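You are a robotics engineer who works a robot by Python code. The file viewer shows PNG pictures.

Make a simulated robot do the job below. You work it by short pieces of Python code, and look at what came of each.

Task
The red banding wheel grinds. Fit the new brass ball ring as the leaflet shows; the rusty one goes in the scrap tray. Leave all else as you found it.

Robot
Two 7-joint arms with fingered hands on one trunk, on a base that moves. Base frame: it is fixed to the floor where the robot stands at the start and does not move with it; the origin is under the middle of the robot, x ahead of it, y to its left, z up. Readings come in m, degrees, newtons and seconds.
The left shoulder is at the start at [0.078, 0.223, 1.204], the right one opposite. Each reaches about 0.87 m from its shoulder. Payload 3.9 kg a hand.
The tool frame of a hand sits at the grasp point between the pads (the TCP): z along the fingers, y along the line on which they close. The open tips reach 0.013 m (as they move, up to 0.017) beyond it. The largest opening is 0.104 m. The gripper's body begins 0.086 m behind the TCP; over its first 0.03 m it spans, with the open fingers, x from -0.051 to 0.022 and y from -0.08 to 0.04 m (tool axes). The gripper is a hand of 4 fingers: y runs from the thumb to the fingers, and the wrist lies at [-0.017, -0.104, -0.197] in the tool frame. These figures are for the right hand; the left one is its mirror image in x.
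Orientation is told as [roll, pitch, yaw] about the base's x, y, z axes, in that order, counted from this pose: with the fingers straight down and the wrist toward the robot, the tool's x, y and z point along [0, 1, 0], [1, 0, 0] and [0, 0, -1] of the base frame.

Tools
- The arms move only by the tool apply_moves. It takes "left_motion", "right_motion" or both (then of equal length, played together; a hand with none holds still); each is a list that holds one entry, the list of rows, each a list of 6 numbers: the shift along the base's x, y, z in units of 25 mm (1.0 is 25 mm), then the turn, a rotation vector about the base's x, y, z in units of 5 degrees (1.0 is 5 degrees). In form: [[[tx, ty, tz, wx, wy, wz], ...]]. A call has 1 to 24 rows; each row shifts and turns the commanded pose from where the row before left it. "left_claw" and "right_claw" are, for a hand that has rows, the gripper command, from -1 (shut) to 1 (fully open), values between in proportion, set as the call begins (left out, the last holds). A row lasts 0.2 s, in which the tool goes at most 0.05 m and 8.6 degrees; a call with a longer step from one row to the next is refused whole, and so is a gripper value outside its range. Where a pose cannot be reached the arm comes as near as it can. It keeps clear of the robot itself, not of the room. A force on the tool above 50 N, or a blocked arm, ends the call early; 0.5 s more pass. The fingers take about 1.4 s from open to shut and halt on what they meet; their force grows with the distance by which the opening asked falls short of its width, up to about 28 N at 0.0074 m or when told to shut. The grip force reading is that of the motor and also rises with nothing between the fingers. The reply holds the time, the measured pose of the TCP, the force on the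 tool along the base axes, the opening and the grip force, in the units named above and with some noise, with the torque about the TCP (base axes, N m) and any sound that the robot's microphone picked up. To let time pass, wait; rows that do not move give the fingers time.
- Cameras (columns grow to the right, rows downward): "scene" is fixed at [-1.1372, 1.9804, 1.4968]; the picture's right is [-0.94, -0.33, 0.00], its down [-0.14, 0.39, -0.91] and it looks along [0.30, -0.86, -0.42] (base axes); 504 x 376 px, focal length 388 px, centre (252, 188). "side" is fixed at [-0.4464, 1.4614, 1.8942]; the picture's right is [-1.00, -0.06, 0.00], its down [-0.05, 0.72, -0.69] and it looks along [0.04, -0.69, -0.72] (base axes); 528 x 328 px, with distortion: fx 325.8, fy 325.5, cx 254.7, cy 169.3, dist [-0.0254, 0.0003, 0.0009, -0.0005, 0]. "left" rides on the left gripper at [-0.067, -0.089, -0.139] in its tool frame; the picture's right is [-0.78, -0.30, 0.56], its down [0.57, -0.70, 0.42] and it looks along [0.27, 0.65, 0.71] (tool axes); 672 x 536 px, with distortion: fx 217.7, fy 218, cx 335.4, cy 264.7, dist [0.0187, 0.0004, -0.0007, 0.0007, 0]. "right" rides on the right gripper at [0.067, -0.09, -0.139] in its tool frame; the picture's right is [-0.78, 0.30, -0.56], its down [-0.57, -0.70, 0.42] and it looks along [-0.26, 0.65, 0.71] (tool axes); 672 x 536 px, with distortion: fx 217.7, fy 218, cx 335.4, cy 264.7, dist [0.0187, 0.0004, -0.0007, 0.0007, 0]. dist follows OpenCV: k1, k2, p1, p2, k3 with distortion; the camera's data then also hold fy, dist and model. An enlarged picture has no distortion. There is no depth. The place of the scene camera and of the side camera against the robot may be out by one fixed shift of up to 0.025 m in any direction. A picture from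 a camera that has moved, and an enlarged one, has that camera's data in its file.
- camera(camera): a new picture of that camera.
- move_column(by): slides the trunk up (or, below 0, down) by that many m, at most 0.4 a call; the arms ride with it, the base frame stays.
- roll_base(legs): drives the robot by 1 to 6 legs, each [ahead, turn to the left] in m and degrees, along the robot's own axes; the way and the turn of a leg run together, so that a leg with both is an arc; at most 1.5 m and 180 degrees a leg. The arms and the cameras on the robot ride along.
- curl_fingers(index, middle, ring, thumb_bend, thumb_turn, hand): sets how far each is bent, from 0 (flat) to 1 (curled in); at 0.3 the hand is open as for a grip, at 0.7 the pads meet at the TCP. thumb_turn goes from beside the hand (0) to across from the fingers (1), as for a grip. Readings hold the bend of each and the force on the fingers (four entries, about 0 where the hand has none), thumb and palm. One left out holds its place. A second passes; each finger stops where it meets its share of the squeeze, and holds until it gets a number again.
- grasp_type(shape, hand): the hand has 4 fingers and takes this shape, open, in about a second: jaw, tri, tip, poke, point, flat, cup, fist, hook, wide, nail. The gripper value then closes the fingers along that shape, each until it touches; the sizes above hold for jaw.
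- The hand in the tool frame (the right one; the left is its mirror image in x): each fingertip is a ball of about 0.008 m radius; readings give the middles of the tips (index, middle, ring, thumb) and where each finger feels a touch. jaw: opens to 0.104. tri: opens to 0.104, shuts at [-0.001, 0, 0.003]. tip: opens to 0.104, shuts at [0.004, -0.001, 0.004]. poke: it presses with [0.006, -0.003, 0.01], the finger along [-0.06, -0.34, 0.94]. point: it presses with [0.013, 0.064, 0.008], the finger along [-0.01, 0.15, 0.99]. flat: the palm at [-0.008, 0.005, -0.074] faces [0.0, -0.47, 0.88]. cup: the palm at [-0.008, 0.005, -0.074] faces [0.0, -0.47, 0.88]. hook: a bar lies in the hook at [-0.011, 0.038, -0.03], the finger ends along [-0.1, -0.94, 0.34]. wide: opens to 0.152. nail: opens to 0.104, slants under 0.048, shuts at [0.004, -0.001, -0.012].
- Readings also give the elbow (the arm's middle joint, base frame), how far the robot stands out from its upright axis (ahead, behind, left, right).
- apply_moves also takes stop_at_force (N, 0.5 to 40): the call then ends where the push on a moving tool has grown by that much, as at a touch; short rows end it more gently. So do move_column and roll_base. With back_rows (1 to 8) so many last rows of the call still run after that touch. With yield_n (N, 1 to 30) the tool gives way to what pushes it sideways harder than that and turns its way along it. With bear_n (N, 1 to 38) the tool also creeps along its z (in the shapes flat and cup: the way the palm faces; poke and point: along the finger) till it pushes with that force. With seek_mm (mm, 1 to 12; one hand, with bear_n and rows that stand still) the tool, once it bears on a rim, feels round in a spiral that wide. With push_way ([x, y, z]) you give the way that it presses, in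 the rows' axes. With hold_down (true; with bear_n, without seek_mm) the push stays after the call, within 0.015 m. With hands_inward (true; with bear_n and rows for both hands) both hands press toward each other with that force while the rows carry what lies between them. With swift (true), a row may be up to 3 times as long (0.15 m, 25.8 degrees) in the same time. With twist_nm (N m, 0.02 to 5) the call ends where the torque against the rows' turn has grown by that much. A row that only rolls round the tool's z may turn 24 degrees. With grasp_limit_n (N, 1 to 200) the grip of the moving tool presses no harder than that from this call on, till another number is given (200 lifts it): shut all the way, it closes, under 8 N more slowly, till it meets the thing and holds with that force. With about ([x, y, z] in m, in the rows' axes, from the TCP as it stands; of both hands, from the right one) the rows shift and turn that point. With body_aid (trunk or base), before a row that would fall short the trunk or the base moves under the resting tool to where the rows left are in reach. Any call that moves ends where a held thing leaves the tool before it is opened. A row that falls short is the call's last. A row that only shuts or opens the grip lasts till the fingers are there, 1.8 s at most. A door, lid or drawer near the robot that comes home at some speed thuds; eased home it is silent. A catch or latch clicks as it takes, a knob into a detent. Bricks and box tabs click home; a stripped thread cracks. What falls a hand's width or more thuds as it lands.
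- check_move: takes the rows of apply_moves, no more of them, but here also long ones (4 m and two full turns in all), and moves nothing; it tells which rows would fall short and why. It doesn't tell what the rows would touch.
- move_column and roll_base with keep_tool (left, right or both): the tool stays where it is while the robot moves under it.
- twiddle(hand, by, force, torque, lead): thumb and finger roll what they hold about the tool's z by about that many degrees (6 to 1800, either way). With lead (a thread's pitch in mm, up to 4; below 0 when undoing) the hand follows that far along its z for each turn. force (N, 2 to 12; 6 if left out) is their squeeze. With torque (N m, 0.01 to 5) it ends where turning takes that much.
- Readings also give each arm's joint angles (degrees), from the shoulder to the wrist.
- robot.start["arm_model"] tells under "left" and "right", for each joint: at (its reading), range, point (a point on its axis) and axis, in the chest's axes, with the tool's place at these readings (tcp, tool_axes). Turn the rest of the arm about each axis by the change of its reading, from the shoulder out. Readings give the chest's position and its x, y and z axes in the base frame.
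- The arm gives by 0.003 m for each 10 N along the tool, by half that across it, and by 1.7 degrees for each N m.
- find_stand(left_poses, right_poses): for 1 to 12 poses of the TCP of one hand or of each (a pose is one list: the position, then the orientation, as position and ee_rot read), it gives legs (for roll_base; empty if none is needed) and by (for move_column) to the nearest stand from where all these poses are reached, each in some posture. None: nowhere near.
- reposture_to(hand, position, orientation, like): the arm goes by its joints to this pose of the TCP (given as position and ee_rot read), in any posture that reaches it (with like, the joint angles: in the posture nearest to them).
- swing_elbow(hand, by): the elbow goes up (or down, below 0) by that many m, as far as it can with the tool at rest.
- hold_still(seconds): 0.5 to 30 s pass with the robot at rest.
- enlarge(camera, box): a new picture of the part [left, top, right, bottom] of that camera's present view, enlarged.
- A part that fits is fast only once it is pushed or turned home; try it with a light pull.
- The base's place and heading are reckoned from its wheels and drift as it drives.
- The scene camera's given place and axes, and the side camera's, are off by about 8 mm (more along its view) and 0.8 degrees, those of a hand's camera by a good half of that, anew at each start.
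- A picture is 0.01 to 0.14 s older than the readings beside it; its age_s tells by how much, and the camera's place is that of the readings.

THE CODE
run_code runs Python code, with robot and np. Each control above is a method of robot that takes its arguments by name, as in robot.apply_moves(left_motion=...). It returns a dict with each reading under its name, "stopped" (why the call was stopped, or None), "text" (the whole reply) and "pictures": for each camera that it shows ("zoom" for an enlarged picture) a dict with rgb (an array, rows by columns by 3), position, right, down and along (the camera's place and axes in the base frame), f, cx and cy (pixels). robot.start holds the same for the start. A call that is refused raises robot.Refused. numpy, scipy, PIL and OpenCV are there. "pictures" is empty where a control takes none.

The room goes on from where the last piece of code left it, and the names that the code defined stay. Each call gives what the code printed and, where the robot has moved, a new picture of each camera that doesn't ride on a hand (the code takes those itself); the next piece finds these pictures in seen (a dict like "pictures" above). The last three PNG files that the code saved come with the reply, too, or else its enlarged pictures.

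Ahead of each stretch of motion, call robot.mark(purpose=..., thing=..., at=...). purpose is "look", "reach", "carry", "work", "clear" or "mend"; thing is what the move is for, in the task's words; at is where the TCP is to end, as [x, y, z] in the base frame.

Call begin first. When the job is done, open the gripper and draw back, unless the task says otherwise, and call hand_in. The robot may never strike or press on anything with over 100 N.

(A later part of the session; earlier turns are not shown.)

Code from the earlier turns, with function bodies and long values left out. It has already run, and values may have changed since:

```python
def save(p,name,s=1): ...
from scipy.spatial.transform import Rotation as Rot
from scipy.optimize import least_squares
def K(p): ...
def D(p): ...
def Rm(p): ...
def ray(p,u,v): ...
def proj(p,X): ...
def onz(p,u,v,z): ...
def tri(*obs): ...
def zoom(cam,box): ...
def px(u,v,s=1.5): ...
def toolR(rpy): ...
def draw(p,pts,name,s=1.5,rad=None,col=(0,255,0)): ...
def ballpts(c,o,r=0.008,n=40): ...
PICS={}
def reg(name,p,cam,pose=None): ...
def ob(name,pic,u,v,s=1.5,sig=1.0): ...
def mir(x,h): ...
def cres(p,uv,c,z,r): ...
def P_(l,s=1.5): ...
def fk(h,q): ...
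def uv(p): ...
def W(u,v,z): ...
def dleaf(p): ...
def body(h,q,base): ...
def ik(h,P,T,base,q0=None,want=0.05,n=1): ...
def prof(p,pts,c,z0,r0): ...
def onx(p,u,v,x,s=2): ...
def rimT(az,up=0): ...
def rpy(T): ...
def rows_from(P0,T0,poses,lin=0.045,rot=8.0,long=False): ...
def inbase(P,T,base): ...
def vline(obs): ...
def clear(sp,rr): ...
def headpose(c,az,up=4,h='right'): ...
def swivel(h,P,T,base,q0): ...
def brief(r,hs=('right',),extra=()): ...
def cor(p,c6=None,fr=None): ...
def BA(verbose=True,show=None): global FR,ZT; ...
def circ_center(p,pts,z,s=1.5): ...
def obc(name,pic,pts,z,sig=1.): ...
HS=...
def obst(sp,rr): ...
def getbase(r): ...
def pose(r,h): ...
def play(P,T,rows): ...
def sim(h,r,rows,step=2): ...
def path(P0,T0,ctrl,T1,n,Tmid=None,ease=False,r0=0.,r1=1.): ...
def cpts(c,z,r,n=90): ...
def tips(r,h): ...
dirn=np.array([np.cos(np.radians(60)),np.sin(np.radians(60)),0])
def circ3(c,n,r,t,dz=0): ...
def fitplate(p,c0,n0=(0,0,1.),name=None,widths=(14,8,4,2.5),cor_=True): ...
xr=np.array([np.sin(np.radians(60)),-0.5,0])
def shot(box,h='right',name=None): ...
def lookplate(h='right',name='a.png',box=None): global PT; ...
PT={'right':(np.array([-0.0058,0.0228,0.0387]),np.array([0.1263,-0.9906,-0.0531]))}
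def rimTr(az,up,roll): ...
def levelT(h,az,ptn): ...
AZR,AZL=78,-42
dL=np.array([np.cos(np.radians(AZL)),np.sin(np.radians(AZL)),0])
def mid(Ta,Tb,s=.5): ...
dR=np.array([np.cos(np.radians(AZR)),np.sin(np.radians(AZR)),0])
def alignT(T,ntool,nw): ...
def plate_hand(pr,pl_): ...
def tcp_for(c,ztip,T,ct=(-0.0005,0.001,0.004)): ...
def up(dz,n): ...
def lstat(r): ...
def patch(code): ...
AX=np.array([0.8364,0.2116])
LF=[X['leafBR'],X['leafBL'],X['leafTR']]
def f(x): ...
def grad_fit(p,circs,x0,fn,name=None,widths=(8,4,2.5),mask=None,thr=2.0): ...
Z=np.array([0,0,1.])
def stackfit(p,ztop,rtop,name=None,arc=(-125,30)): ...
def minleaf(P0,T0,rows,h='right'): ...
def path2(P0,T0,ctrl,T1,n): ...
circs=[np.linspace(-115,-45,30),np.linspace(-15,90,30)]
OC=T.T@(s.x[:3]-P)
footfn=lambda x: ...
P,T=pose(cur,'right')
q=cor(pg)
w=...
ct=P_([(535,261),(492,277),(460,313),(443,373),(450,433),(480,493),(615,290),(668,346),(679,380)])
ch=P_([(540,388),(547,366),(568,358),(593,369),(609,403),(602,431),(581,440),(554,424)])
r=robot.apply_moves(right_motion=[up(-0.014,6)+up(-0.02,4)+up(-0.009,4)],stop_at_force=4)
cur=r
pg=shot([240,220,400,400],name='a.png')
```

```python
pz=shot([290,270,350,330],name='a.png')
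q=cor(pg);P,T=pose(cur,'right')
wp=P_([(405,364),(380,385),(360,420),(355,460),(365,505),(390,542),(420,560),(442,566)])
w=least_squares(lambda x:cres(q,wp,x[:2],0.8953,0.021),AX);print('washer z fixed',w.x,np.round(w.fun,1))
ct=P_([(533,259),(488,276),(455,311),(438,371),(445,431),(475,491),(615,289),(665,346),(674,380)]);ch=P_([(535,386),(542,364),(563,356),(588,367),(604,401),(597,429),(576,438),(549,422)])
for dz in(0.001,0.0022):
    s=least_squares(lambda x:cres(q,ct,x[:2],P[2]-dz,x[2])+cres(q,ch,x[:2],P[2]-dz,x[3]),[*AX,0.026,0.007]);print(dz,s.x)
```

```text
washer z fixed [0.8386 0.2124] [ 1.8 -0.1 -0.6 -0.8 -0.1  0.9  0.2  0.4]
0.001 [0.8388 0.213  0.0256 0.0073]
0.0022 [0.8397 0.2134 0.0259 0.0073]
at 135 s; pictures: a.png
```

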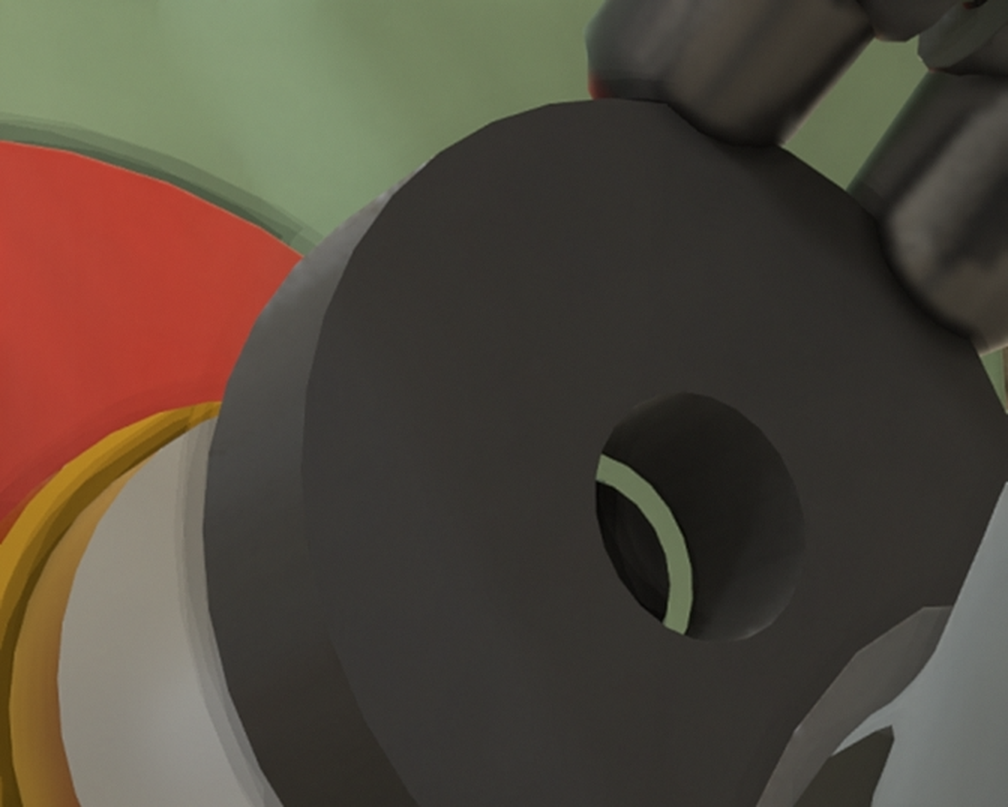

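```python
rows=[[-0.034,-0.032,0,0,0,0],[0]*6]+up(-0.008,4)+up(-0.018,4)+up(-0.010,4)
r=robot.apply_moves(right_motion=[rows],stop_at_force=5); brief(r); cur=r
pg=shot([240,220,400,400],name='a.png')
```

```text
t 138.5 stopped: stopped in row 14 (right hand): the force on the tool changed by as much as was asked; the commanded pose now lies on the row's line, as far along as the tool got
  right position [0.8345, 0.213, 0.9091]
  right ee_rot [-0.2, 0.0, 60.0]
  right force [1.5, -0.7, 1.5]
  right ft_torque [0.01, 0.01, 0.0]
  right grip_width 0.0427
  right bend [0.53, 0.54, 1.0, 0.54, 1.0]
  right finger forces [6.0, 6.9, 0.1, 0.0, 11.8, 0.0]
  right fingertips [[0.0094, 0.0289, 0.0038], [-0.0108, 0.0275, 0.0037], [-0.03, -0.0052, -0.0646], [-0.0001, -0.032, 0.003]]
  right joint angles [26.9, 35.2, -24.7, 77.0, 46.0, -53.1, -6.0]
  right elbow [0.5362, -0.1203, 1.1329]
  base [0.1335, 0.0459, 35.7] [0.1338, 0.043, 1.3334]
  + left_touch [[-0.0109, 0.0314, 0.0055], [0.0102, 0.0282, 0.0043], None, [-0.0092, 0.0214, -0.0159]]
  + right_touch [[0.0064, 0.0242, 0.0043], [-0.0094, 0.0245, 0.0038], None, [0.0005, -0.0262, 0.0031]]
  + right joints allow a turn about the tool's z of [120.0, -50.0]
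  + stopped in row 14 (right hand) the force on the tool changed by as much as was asked; the commanded pose now lies on the row's line, as far along as the tool got
at 138 s; pictures: scene, side, a.png
```

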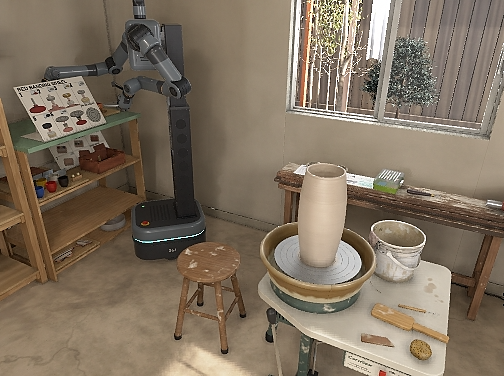

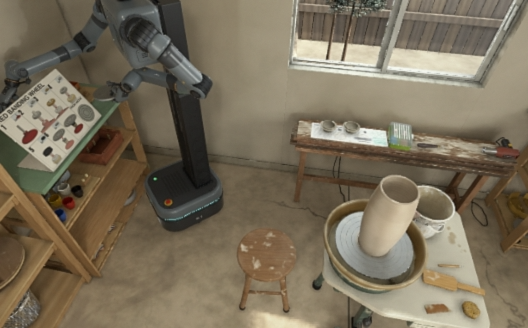

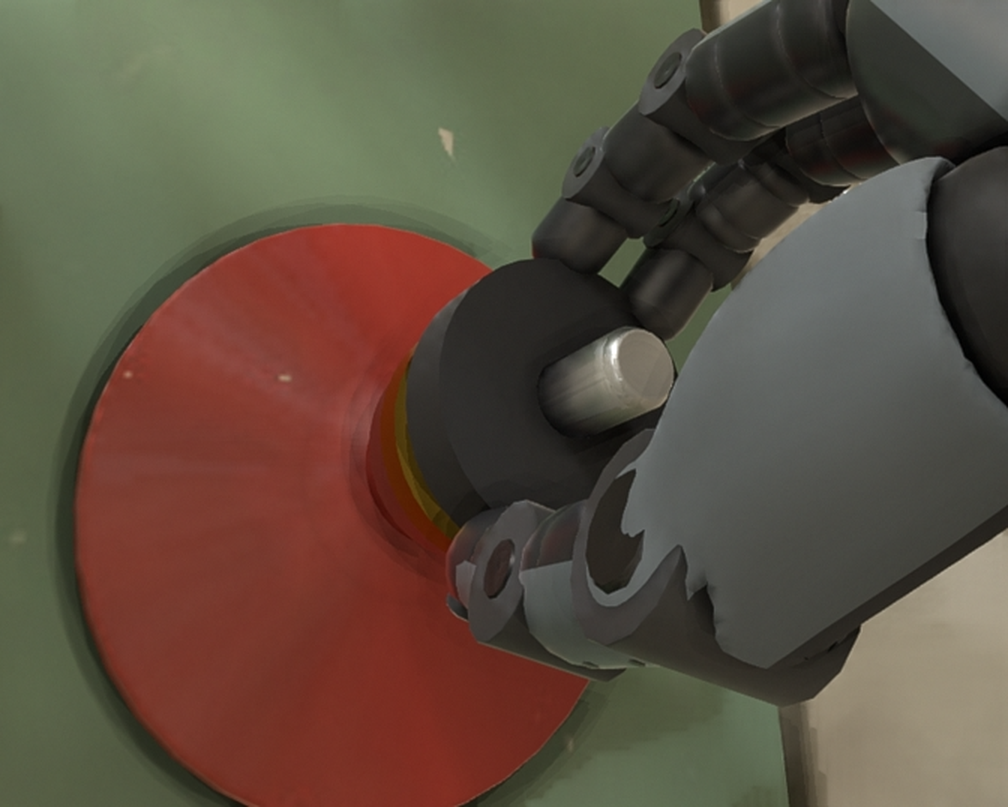

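```python
P0,T0=pose(cur,'right')
robot.mark(purpose='clear',thing='black collar',at=[float(P0[0]),float(P0[1])-0.01,0.965])
r=robot.apply_moves(right_motion=[[[0]*6]*2+up(0.035,2)+[[0,-0.4,0.84,0,0,0]]],right_claw=0.5);cur=r;print(r['right_position'],r['stopped'])
r=robot.grasp_type(shape='jaw',hand='right');cur=r;brief(r,('right','left'))
pst2=shot([240,220,400,400],name='a.png')
cl,nl=lookplate('left','b.png')
```

```text
[0.8355, 0.1997, 0.9642] None
t 142.0 stopped: None
  right position [0.835, 0.1998, 0.9645]
  right ee_rot [-0.1, 0.0, 60.0]
  right force [0.3, -1.3, 0.1]
  right ft_torque [0.0, 0.0, 0.02]
  right grip_width 0.0989
  right bend [0.32, 0.3, 0.37, 0.33, 0.97]
  right finger forces [0.0, 0.0, 0.0, 0.0, 0.0, 0.0]
  right fingertips [[0.0124, 0.0548, 0.0037], [-0.0116, 0.0593, 0.0035], [-0.0347, 0.0501, 0.0017], [0.0008, -0.0603, 0.001]]
  right joint angles [25.9, 39.5, -21.4, 85.9, 47.6, -60.0, -3.3]
  right elbow [0.5447, -0.1414, 1.1446]
  left position [0.3802, 0.0644, 0.9669]
  left ee_rot [-75.1, 78.2, 63.0]
  left force [-0.3, 0.7, 0.5]
  left ft_torque [0.14, 0.17, 0.0]
  left grip_width 0.0143
  left bend [0.47, 0.51, 0.52, 0.77, 0.98]
  left finger forces [21.5, 8.9, 0.0, 0.1, 23.9, 0.1]
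  left fingertips [[-0.0101, 0.0368, 0.0045], [0.011, 0.033, 0.0037], [0.032, 0.0309, -0.0005], [-0.0098, 0.0173, -0.0164]]
  left joint angles [-35.3, 25.6, -66.6, 131.3, -5.4, -42.8, 146.0]
  left elbow [-0.1261, 0.2328, 1.109]
  base [0.1336, 0.0459, 35.8] [0.1342, 0.0432, 1.3334]
  + left_touch [[-0.011, 0.0321, 0.0054], [0.0101, 0.0274, 0.0049], None, [-0.0094, 0.0212, -0.0155]]
plate [0.4058 0.042  0.9448] tilt x,y deg [ 4.081  -3.0714] n 148 mad 0.24
in tool [0.0038 0.02   0.0351] [-0.2048 -0.9781  0.0361] pitch -3.0
at 142 s; pictures: scene, side, a.png, b.png
```

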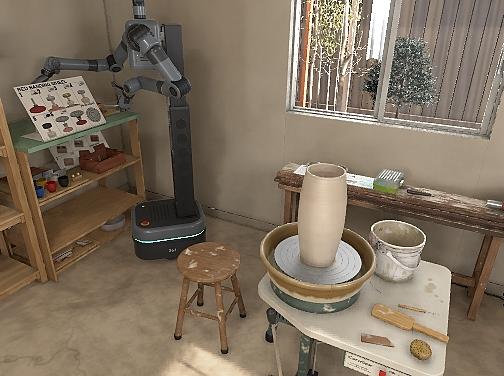

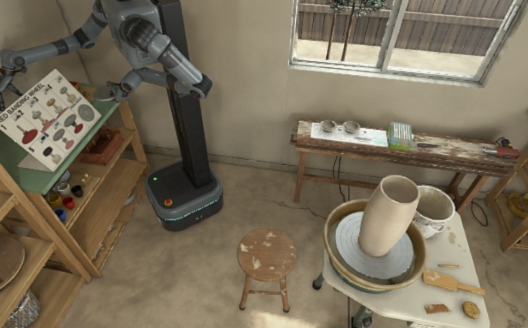

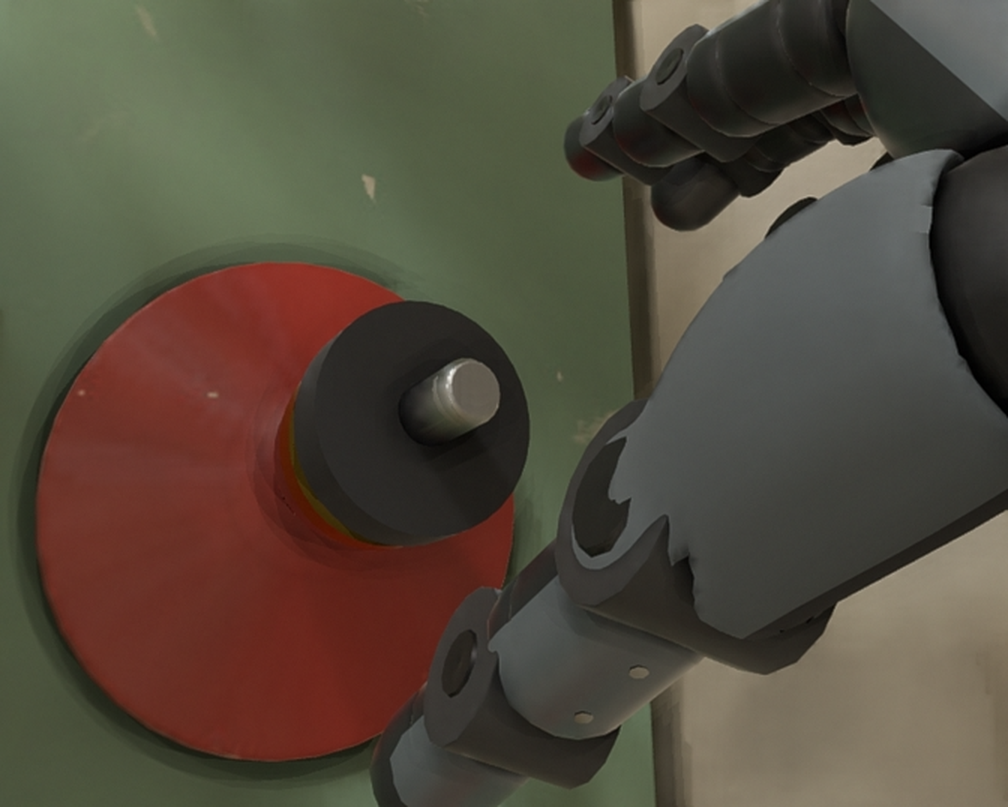

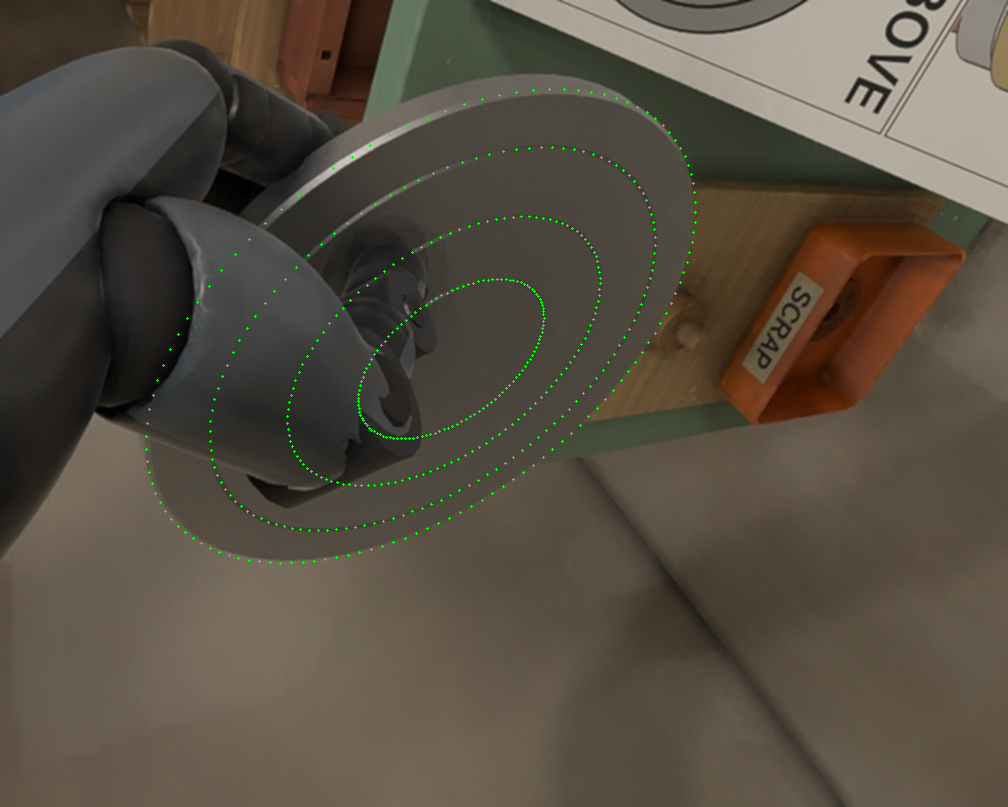

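```python
P0,T0=pose(cur,'right');PL0,TL0=pose(cur,'left')
HO=np.array([0.568,-0.042,0.985])
TLh=alignT(rimT(AZL,0),PT['left'][1],Z);PLh=HO-TLh@PT['left'][0]
rowsL=[[0]*6]*2+path2(PL0,TL0,[PLh+[-0.08,0.0,0.0],PLh],TLh,16)+[[0]*6]*6
TRg=alignT(rimT(AZR,0),[0.05,-0.997,-0.05],Z);PRg=HO-TRg@np.array([-0.006,0.0135,0.037])
preR=PRg-0.08*dR+[0,0,-0.002]
rowsR=path(P0,T0,[[0.83,0.06,1.01],[0.72,-0.12,1.03],preR+[0.07,-0.025,0.01],preR],TRg,24,ease=True,r0=0.02,r1=0.95)
print(robot.check_move(right_motion=[rowsR],left_motion=[rowsL])['text'])
sim('right',cur,rowsR,3)
pr=play(P0,T0,rowsR);pl_=play(PL0,TL0,rowsL);print([float(v) for v in plate_hand(pr,pl_)])
print('plate-leaf',min(dleaf(circ3(P+T@PT['left'][0],T@PT['left'][1],0.085,np.linspace(0,6.28,36))).min() for P,T in pl_),'left hand-leaf',minleaf(PL0,TL0,rowsL,'left'))
```

```text
every row is in reach
left fingertips at the last pose, as now bent (base frame): [[0.557, -0.01, 0.97], [0.542, -0.025, 0.97], [0.525, -0.038, 0.967], [0.538, 0.002, 0.989]]
right fingertips at the last pose, as now bent (base frame): [[0.563, -0.156, 0.944], [0.541, -0.152, 0.938], [0.518, -0.148, 0.946], [0.546, -0.15, 1.058]]
   leaf back right table wheel tray | arm-leaf
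2 [0.829 0.152 0.979] [0.111 0.037 0.48  0.125 0.014 0.158] 0.126 [ 20.  42. -12.  90.  54. -66.   7.] [ 0.53 -0.17  1.14] 0.0
5 [0.809 0.081 0.995] [0.141 0.04  0.393 0.127 0.034 0.137] 0.179 [  9.  44.   1.  97.  61. -72.  21.] [ 0.5  -0.22  1.13] 0.0
8 [0.77  0.001 1.007] [0.159 0.071 0.292 0.124 0.1   0.082] 0.24 [ -5.  43.  16. 104.  69. -78.  33.] [ 0.44 -0.26  1.13] 0.0
11 [ 0.719 -0.073  1.014] [0.18  0.115 0.194 0.118 0.187 0.072] 0.301 [-19.  38.  30. 111.  77. -84.  45.] [ 0.37 -0.29  1.12] 0.0
14 [ 0.663 -0.127  1.013] [0.212 0.17  0.118 0.108 0.263 0.064] 0.353 [-31.  30.  40. 116.  84. -88.  58.] [ 0.3  -0.3   1.12] 0.0
17 [ 0.613 -0.155  1.008] [0.235 0.207 0.073 0.1   0.319 0.084] 0.378 [-40.  21.  45. 121.  88. -89.  71.] [ 0.24 -0.29  1.13] 0.0
20 [ 0.574 -0.161  1.002] [0.243 0.243 0.056 0.097 0.353 0.108] 0.38 [-47.  12.  46. 126.  90. -88.  87.] [ 0.18 -0.27  1.14] 0.0
23 [ 0.549 -0.157  0.999] [0.243 0.274 0.058 0.097 0.368 0.132] 0.382 [-52.   6.  45. 130.  91. -87.  97.] [ 0.15 -0.25  1.14] 0.0
[0.283, 0.292, 0.296, 0.281, 0.263, 0.241, 0.217, 0.19, 0.163, 0.136, 0.112, 0.092, 0.078, 0.07, 0.068, 0.061, 0.052, 0.047, 0.045, 0.044, 0.043, 0.042, 0.041, 0.041]
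plate-leaf 0.042001893952099606 left hand-leaf 0.05583453257574977
at 142 s; pictures: scene, side
```

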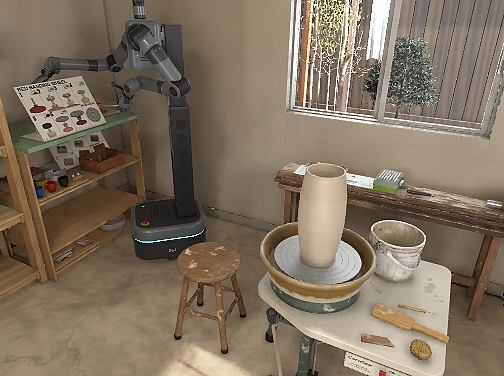

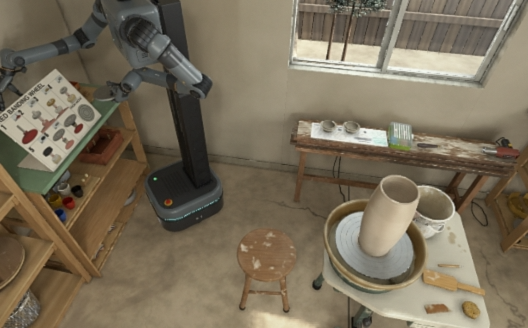

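```python
robot.mark(purpose='reach',thing='head of the red banding wheel',at=[float(v) for v in PRg])
r=robot.apply_moves(right_motion=[rowsR],left_motion=[rowsL],right_claw=0.1); brief(r,('right','left')); cur=r
cl,nl=lookplate('left','a.png')
p=shot([232,235,362,345]);c,n=fitplate(p,cl,nl,name='b.png',widths=(16,10,6,4,2.5))
```

```text
t 147.3 stopped: None
  right position [0.5519, -0.1538, 0.9971]
  right ee_rot [45.9, 85.9, -56.2]
  right force [0.2, -0.4, -0.1]
  right ft_torque [-0.02, -0.05, -0.03]
  right grip_width 0.0568
  right bend [0.48, 0.48, 0.48, 0.48, 1.0]
  right finger forces [0.1, 0.0, 0.0, 0.0, 0.0, 0.0]
  right fingertips [[0.01, 0.0367, 0.0036], [-0.0113, 0.0362, 0.003], [-0.0334, 0.0362, 0.0005], [0.0002, -0.0373, 0.0031]]
  right joint angles [-53.2, 7.0, 43.7, 131.0, 91.2, -84.7, 97.1]
  right elbow [0.1469, -0.2509, 1.151]
  left position [0.5406, -0.0185, 1.0028]
  left ee_rot [-100.9, 77.8, 36.8]
  left force [-0.1, 0.6, -5.8]
  left ft_torque [0.15, 0.21, -0.02]
  left grip_width 0.0143
  left bend [0.47, 0.51, 0.52, 0.77, 0.98]
  left finger forces [21.3, 9.0, 0.0, 0.0, 23.9, 0.0]
  left fingertips [[-0.0101, 0.0368, 0.0045], [0.011, 0.033, 0.0037], [0.032, 0.0309, -0.0005], [-0.0098, 0.0173, -0.0164]]
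  left joint angles [-13.1, -2.1, -71.0, 106.4, -5.8, -47.7, 157.4]
  left elbow [0.0404, 0.2001, 1.0499]
  base [0.1336, 0.0459, 35.8] [0.1362, 0.0423, 1.3332]
  + left_touch [[-0.0104, 0.0317, 0.0052], [0.0109, 0.0277, 0.006], None, [-0.009, 0.0219, -0.0163]]
  + left joints allow a turn about the tool's z of [30.0, -30.0]
  + right joints allow a turn about the tool's z of [110.0, -30.0]
plate [ 0.5699 -0.0405  0.9847] tilt x,y deg [-0.2032  0.1712] n 152 mad 0.24
in tool [0.0005 0.0198 0.0358] [-0.2074 -0.9776  0.0353] pitch 2.3
plate [ 0.5699 -0.043   0.9831] tilt x,y deg [-0.2813  0.2035] n 230 mad 0.24
at 147 s; pictures: scene, side, a.png, b.png
```

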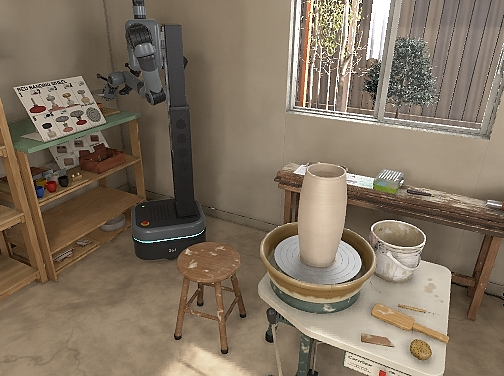

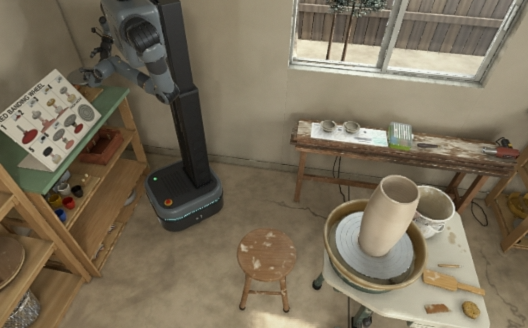

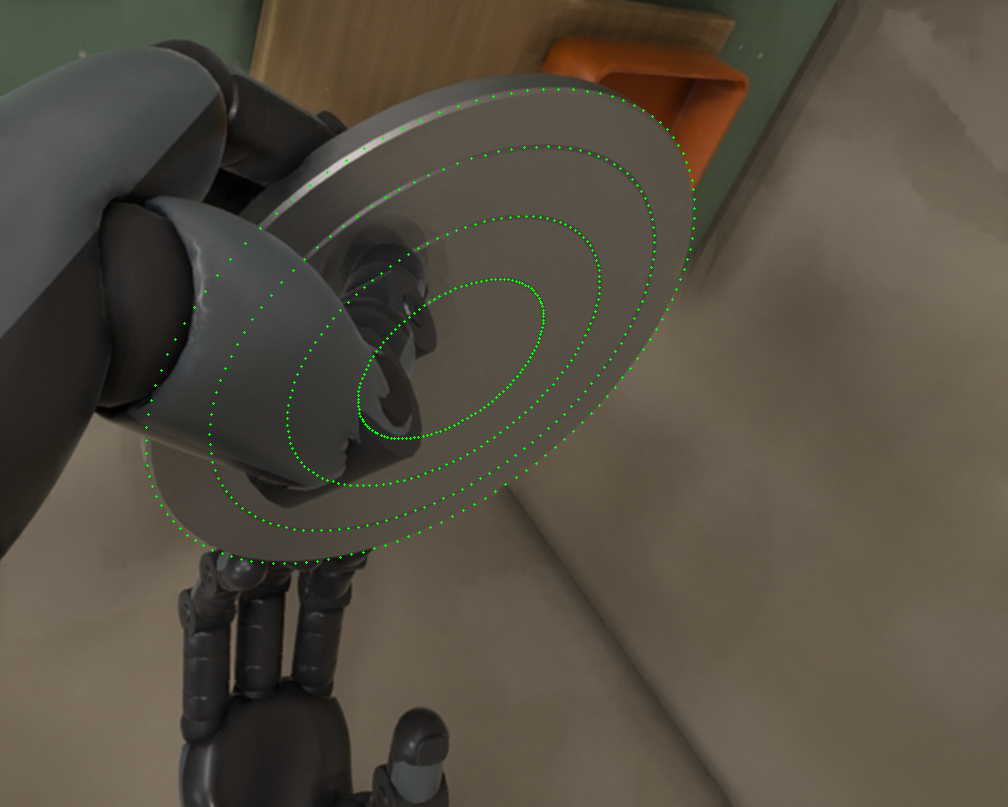

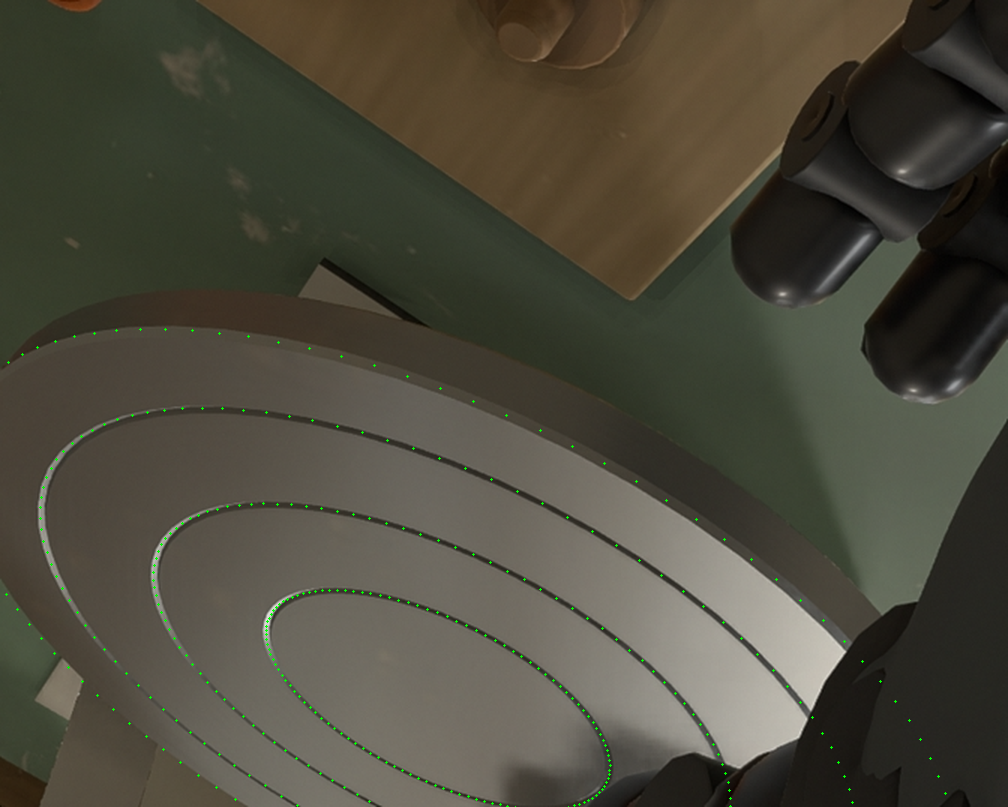

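```python
MNT={}
for h in('right','left'):
    ps_=[];Rs=[]
    for k,p_ in PICS.items():
        if p_['cam']==h and 'rd' in p_:
            P,T=pose(p_['rd'],h);ps_.append(T.T@(np.array(p_['position'])-P));Rs.append(T.T@Rm(p_))
    ps_=np.array(ps_);Rr=Rot.from_matrix(Rs);MNT[h]=(ps_.mean(0),Rr.mean().as_matrix())
    print(h,ps_.mean(0),ps_.std(0),np.degrees((Rr*Rr.mean().inv()).as_rotvec()).std(0),len(ps_))
def fixpose(p):
    P,T=pose(p['rd'],p['cam']);m,R_=MNT[p['cam']]
    p['position']=P+T@m;p['right'],p['down'],p['along']=(T@R_).T;return p
_shot=shot
def shot(box,h='right',name=None): return fixpose(_shot(box,h,name))
cl,nl=lookplate('left',None)
p=shot([215,250,380,385]);c,n=fitplate(p,c,n,name='a.png',widths=(10,6,4,2.5))
```

```text
right [ 0.0669 -0.0895 -0.1397] [0.001  0.0009 0.0008] [0.0501 0.073  0.0599] 51
left [-0.0663 -0.0905 -0.1391] [0.0009 0.0009 0.0012] [0.0313 0.1106 0.0665] 8
plate [ 0.5698 -0.0424  0.9828] tilt x,y deg [-0.276   0.1018] n 156 mad 0.23
in tool [0.0023 0.0215 0.0368] [-0.2056 -0.978   0.0352] pitch 2.3
plate [ 0.5702 -0.0424  0.9814] tilt x,y deg [-0.3364  0.1777] n 252 mad 0.25
at 147 s; pictures: a.png
```

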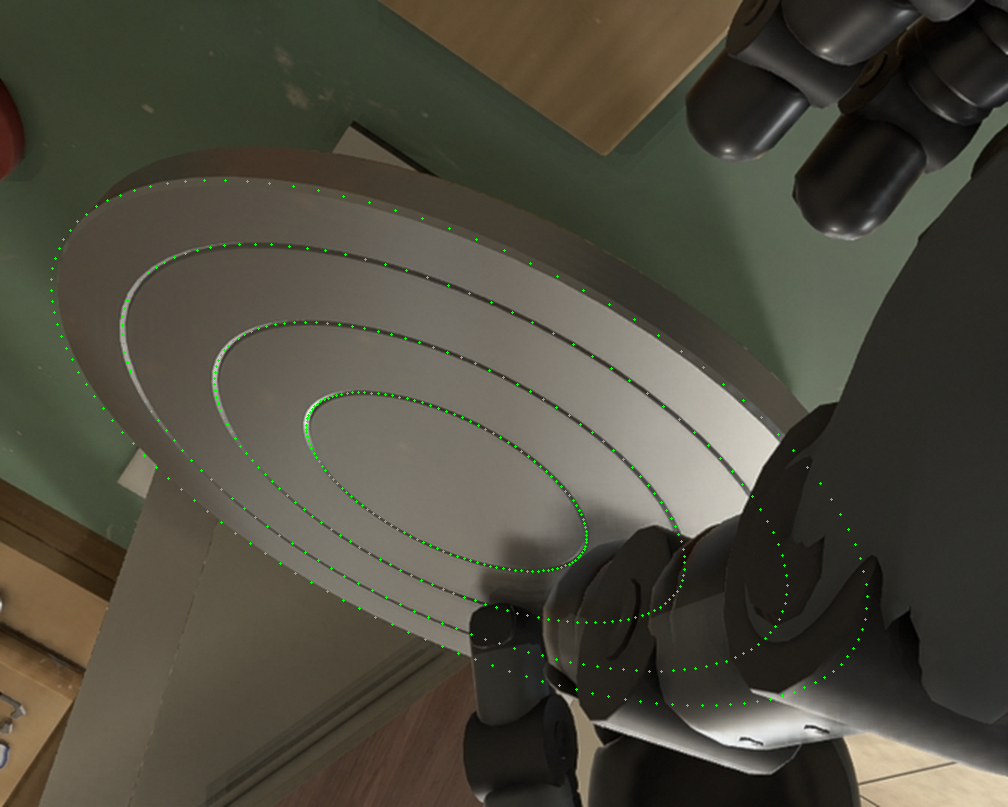

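```python
P0,T0=pose(cur,'right')
TRg=alignT(rimT(AZR,0),[0.05,-0.997,-0.05],n);PRg=c-TRg@np.array([-0.007,0.0138,0.038]);print(PRg-P0)
rows=path(P0,T0,[PRg-0.045*dR+[0,0,-0.002],PRg-0.01*dR+[0,0,-0.001],PRg],TRg,8,r1=0.4)+[[0]*6]
r=robot.apply_moves(right_motion=[rows],left_motion=[[[0]*6]*9],stop_at_force=2.5); brief(r,('right','left')); cur=r
P,T=pose(cur,'right');PT['right']=(T.T@(c-P),T.T@n)
c,n=lookplate('right','a.png')
```

```text
[0.0166 0.0737 0.0004]
t 150.9 stopped: None
  right position [0.5667, -0.0824, 1.0003]
  right ee_rot [47.1, 85.8, -55.2]
  right force [-0.2, 0.2, -0.3]
  right ft_torque [0.02, -0.02, 0.0]
  right grip_width 0.0568
  right bend [0.48, 0.48, 0.48, 0.48, 1.0]
  right finger forces [0.0, 0.0, 0.2, 0.1, 0.0, 0.0]
  right fingertips [[0.01, 0.0367, 0.0036], [-0.0113, 0.0362, 0.003], [-0.0334, 0.0362, 0.0005], [0.0002, -0.0373, 0.0031]]
  right joint angles [-51.5, 6.5, 33.2, 138.0, 81.3, -78.5, 105.4]
  right elbow [0.1526, -0.246, 1.1407]
  left position [0.5406, -0.0186, 1.0029]
  left ee_rot [-100.9, 77.8, 36.8]
  left force [1.0, 0.2, -6.6]
  left ft_torque [0.14, 0.18, -0.02]
  left grip_width 0.0143
  left bend [0.47, 0.51, 0.52, 0.77, 0.98]
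  left finger forces [21.3, 9.0, 0.0, 0.1, 23.9, 0.1]
  left fingertips [[-0.0101, 0.0368, 0.0045], [0.011, 0.033, 0.0037], [0.032, 0.0309, -0.0005], [-0.0098, 0.0173, -0.0164]]
  left joint angles [-13.1, -2.1, -71.0, 106.4, -5.8, -47.6, 157.4]
  left elbow [0.0404, 0.2001, 1.0499]
  base [0.1336, 0.0459, 35.8] [0.1361, 0.0422, 1.3333]
  + left_touch [[-0.0113, 0.0318, 0.0062], [0.0098, 0.0277, 0.0054], None, [-0.0084, 0.0219, -0.0163]]
  + left joints allow a turn about the tool's z of [30.0, -30.0]
  + right joints allow a turn about the tool's z of [110.0, -30.0]
plate [ 0.5704 -0.0423  0.983 ] tilt x,y deg [-0.3675  0.2661] n 227 mad 0.24
in tool [-0.0058  0.015   0.0408] [ 0.0464 -0.9978 -0.0467] pitch -2.9
at 151 s; pictures: scene, side, a.png
```

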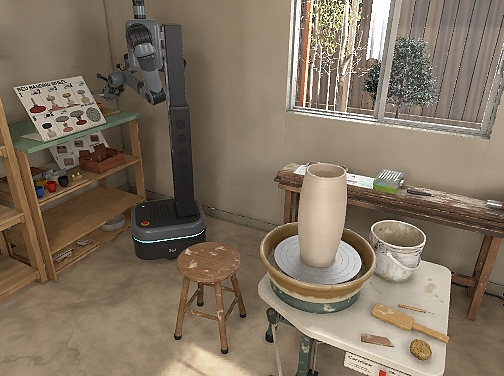

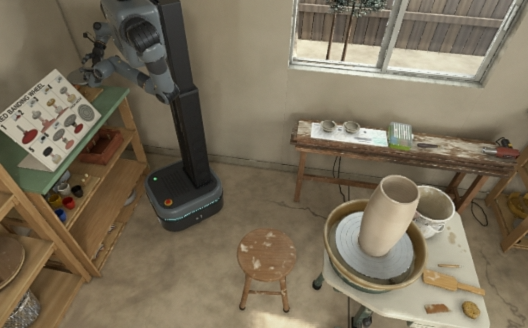

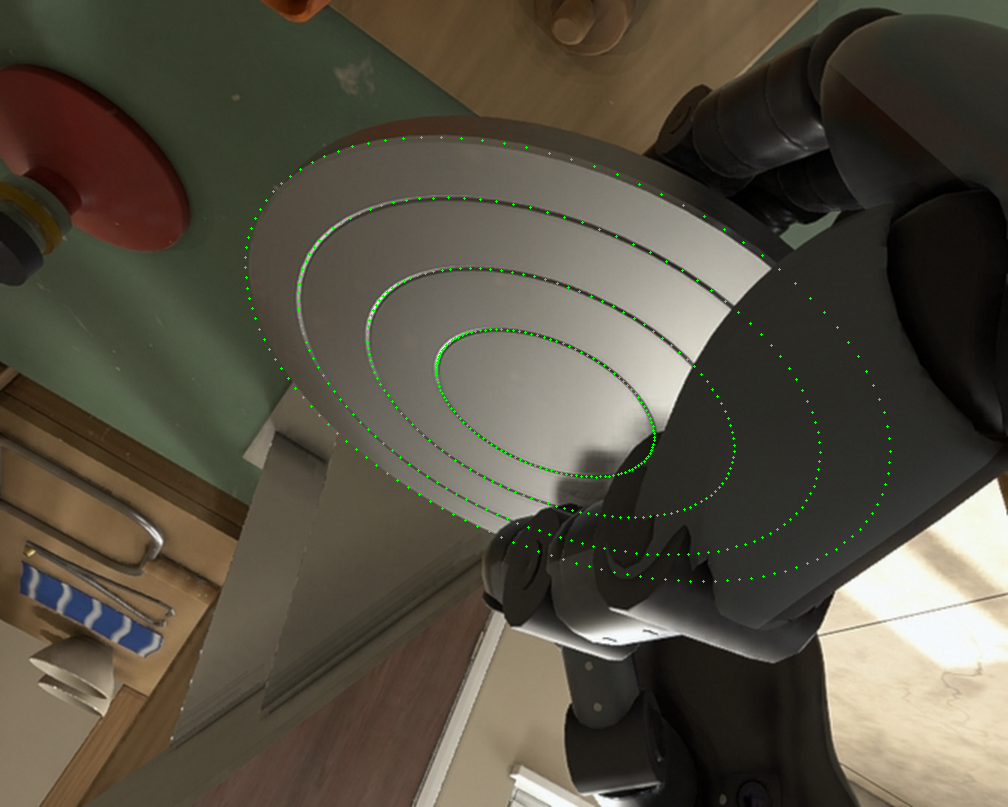

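```python
d=0.002*dR/0.025
r=robot.apply_moves(right_motion=[[[*map(float,d),0,0,0]]],left_motion=[[[0]*6]],grasp_limit_n=200)
r=robot.curl_fingers(index=0.62,middle=0.54,ring=0.52,thumb_bend=1.0,hand='right'); brief(r,('right','left')); cur=r
c,n=lookplate('right','a.png')
```

```text
t 152.7 stopped: None
  right position [0.5661, -0.0794, 0.9998]
  right ee_rot [45.8, 85.7, -56.4]
  right force [-1.6, 1.0, 1.4]
  right ft_torque [-0.13, -0.1, -0.02]
  right grip_width 0.012
  right bend [0.5, 0.51, 0.51, 0.78, 0.99]
  right finger forces [17.6, 5.9, 0.8, 0.0, 24.3, 0.0]
  right fingertips [[0.0097, 0.033, 0.0047], [-0.0113, 0.0319, 0.0037], [-0.0325, 0.0322, 0.0], [0.0099, 0.0146, -0.0145]]
  right joint angles [-52.5, 8.2, 32.2, 138.3, 81.7, -76.6, 106.1]
  right elbow [0.15, -0.2539, 1.1438]
  left position [0.5408, -0.0189, 1.0023]
  left ee_rot [-99.6, 77.9, 38.0]
  left force [0.3, -0.9, -6.6]
  left ft_torque [0.26, 0.28, 0.01]
  left grip_width 0.0148
  left bend [0.46, 0.5, 0.52, 0.77, 0.98]
  left finger forces [18.6, 10.9, 0.2, 0.1, 22.8, 0.0]
  left fingertips [[-0.0101, 0.0368, 0.0045], [0.011, 0.033, 0.0037], [0.032, 0.0309, -0.0005], [-0.0098, 0.0173, -0.0164]]
  left joint angles [-13.1, -2.3, -71.0, 106.4, -6.0, -48.0, 157.4]
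  left elbow [0.0404, 0.1998, 1.0502]
  base [0.1336, 0.0459, 35.8] [0.1357, 0.0419, 1.333]
  + left_mean force [0.35, -0.19, -5.97]
  + left_touch [[-0.0111, 0.0332, 0.0058], [0.0093, 0.0278, 0.0051], None, [-0.0092, 0.0216, -0.0161]]
  + right_mean force [0.0, 0.31, -0.05]
  + right_touch [[0.0101, 0.0283, 0.006], [-0.0114, 0.0277, 0.004], [-0.0316, 0.0258, 0.0003], [0.0094, 0.0198, -0.014]]
plate [ 0.5696 -0.0413  0.9804] tilt x,y deg [ 0.1773 -1.3283] n 204 mad 0.25
in tool [-0.0056  0.0171  0.0389] [ 0.0616 -0.9953 -0.0742] pitch -3.0
at 153 s; pictures: scene, side, a.png
```

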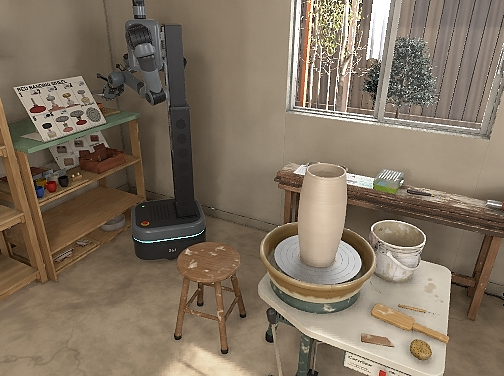

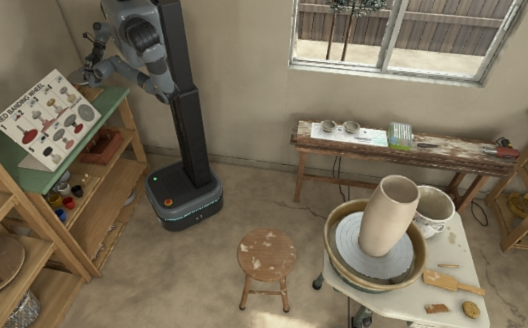

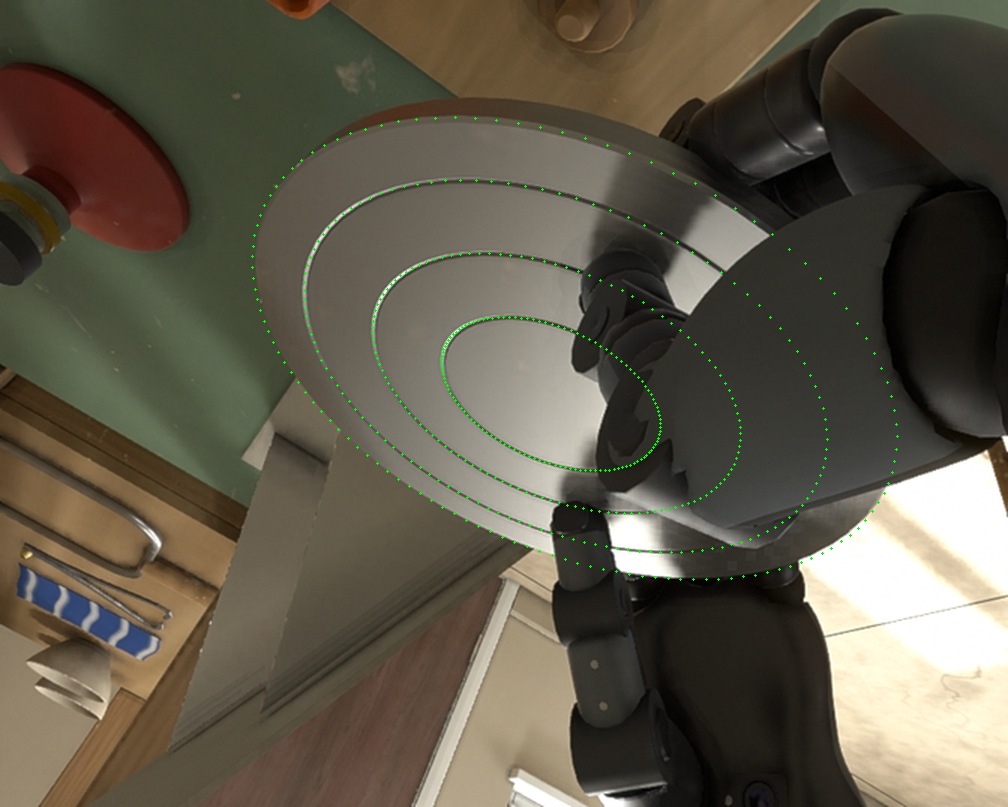

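```python
robot.mark(purpose='clear',thing='head of the red banding wheel',at=[0.45,0.06,1.0])
r=robot.apply_moves(left_motion=[[[0]*6]*5],right_motion=[[[0]*6]*5],left_claw=0.7); brief(r,('right','left')); cur=r
c,n=lookplate('right','a.png')
```

```text
t 156.0 stopped: None
  right position [0.5669, -0.0795, 0.9986]
  right ee_rot [46.2, 85.3, -56.1]
  right force [-1.2, 0.5, 0.2]
  right ft_torque [-0.22, 0.05, -0.02]
  right grip_width 0.013
  right bend [0.48, 0.52, 0.52, 0.76, 0.98]
  right finger forces [19.2, 9.0, 0.0, 0.0, 22.0, 0.1]
  right fingertips [[0.0107, 0.0347, 0.0052], [-0.011, 0.0305, 0.0052], [-0.0325, 0.0322, 0.0], [0.0104, 0.0162, -0.0155]]
  right joint angles [-52.8, 8.0, 32.0, 138.5, 81.2, -76.3, 105.9]
  right elbow [0.1514, -0.2547, 1.1477]
  left position [0.5403, -0.0189, 1.0031]
  left ee_rot [-101.7, 77.9, 36.1]
  left force [0.3, 0.5, -0.1]
  left ft_torque [-0.01, -0.02, -0.01]
  left grip_width 0.0924
  left bend [0.34, 0.36, 0.36, 0.34, 0.98]
  left finger forces [0.3, 0.0, 0.1, 0.1, 0.0, 0.0]
  left fingertips [[-0.0124, 0.0509, 0.0057], [0.0114, 0.0521, 0.0036], [0.0342, 0.052, 0.0015], [0.0005, -0.0526, 0.0032]]
  left joint angles [-13.2, -2.1, -71.0, 106.5, -5.6, -47.7, 157.4]
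  left elbow [0.0403, 0.1995, 1.0524]
  base [0.1336, 0.0459, 35.8] [0.1357, 0.0419, 1.333]
  + left_mean force [0.04, -0.43, -0.97]
  + right_mean force [0.11, 0.19, 0.02]
  + right_touch [[0.0115, 0.0301, 0.0056], [-0.0094, 0.0264, 0.0041], None, [0.0086, 0.0212, -0.0159]]
  + left joints allow a turn about the tool's z of [30.0, -30.0]
  + right joints allow a turn about the tool's z of [110.0, -40.0]
plate [ 0.5726 -0.0419  0.9775] tilt x,y deg [ 7.6415 -0.5009] n 233 mad 0.25
in tool [-0.0036  0.0187  0.039 ] [ 0.1902 -0.9811 -0.0362] pitch -3.3
at 156 s; pictures: scene, side, a.png
```

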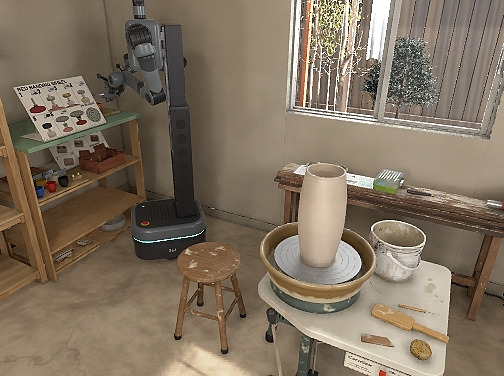

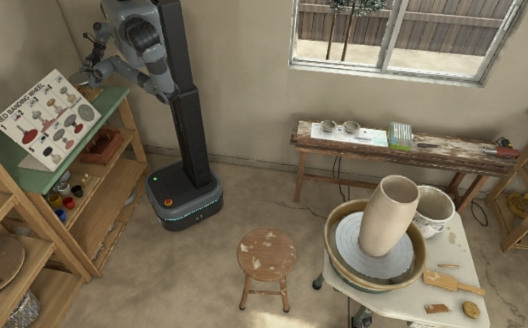

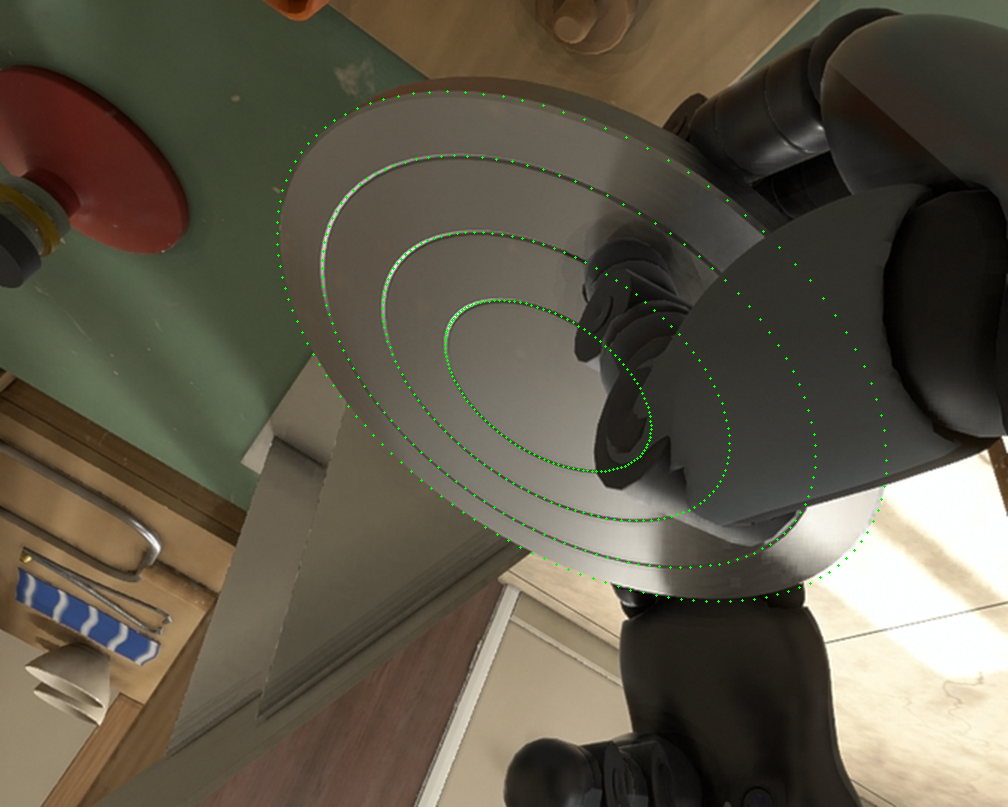

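```python
import inspect
from PIL import Image
for cam in ['side','right','left']:
    r=robot.camera(camera=cam); p=r['pictures'][cam]
    Image.fromarray(p['rgb']).resize((p['rgb'].shape[1]*3//2,p['rgb'].shape[0]*3//2)).save(f'v_{cam}.png')
print(PT); print(AZR,AZL,dR,dL,dirn,xr)
print(HS)
print(LF)
print([ (c[0],c[-1],len(c)) for c in circs])
```

```text
{'right': (array([-0.0036,  0.0187,  0.039 ]), array([ 0.1902, -0.9811, -0.0362])), 'left': (array([0.0023, 0.0215, 0.0368]), array([-0.2056, -0.978 ,  0.0352]))}
78 -42 [0.2079 0.9781 0.    ] [ 0.7431 -0.6691  0.    ] [0.5   0.866 0.   ] [ 0.866 -0.5    0.   ]
[([0.011, 0.06, 0.003], 0.009), ([0.011, 0.058, -0.035], 0.012), ([0.011, 0.025, -0.075], 0.016), ([-0.011, 0.06, 0.003], 0.009), ([-0.011, 0.058, -0.035], 0.012), ([-0.011, 0.025, -0.075], 0.016), ([-0.035, 0.06, 0.003], 0.009), ([-0.035, 0.058, -0.035], 0.012), ([-0.035, 0.025, -0.075], 0.016), ([0, -0.06, 0], 0.009), ([0, -0.05, -0.03], 0.013), ([0, -0.035, -0.08], 0.017), ([-0.015, -0.02, -0.1], 0.035), ([-0.017, -0.055, -0.13], 0.045), ([-0.017, -0.104, -0.197], 0.06), ([0.067, -0.09, -0.139], 0.028)]
[array([0.4602, 0.1135, 0.8359]), array([0.517 , 0.5282, 0.8357]), array([0.6092, 0.0927, 1.095 ])]
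[(np.float64(-115.0), np.float64(-45.0), 30), (np.float64(-15.0), np.float64(90.0), 30)]
at 156 s; pictures: v_side.png, v_right.png, v_left.png
```

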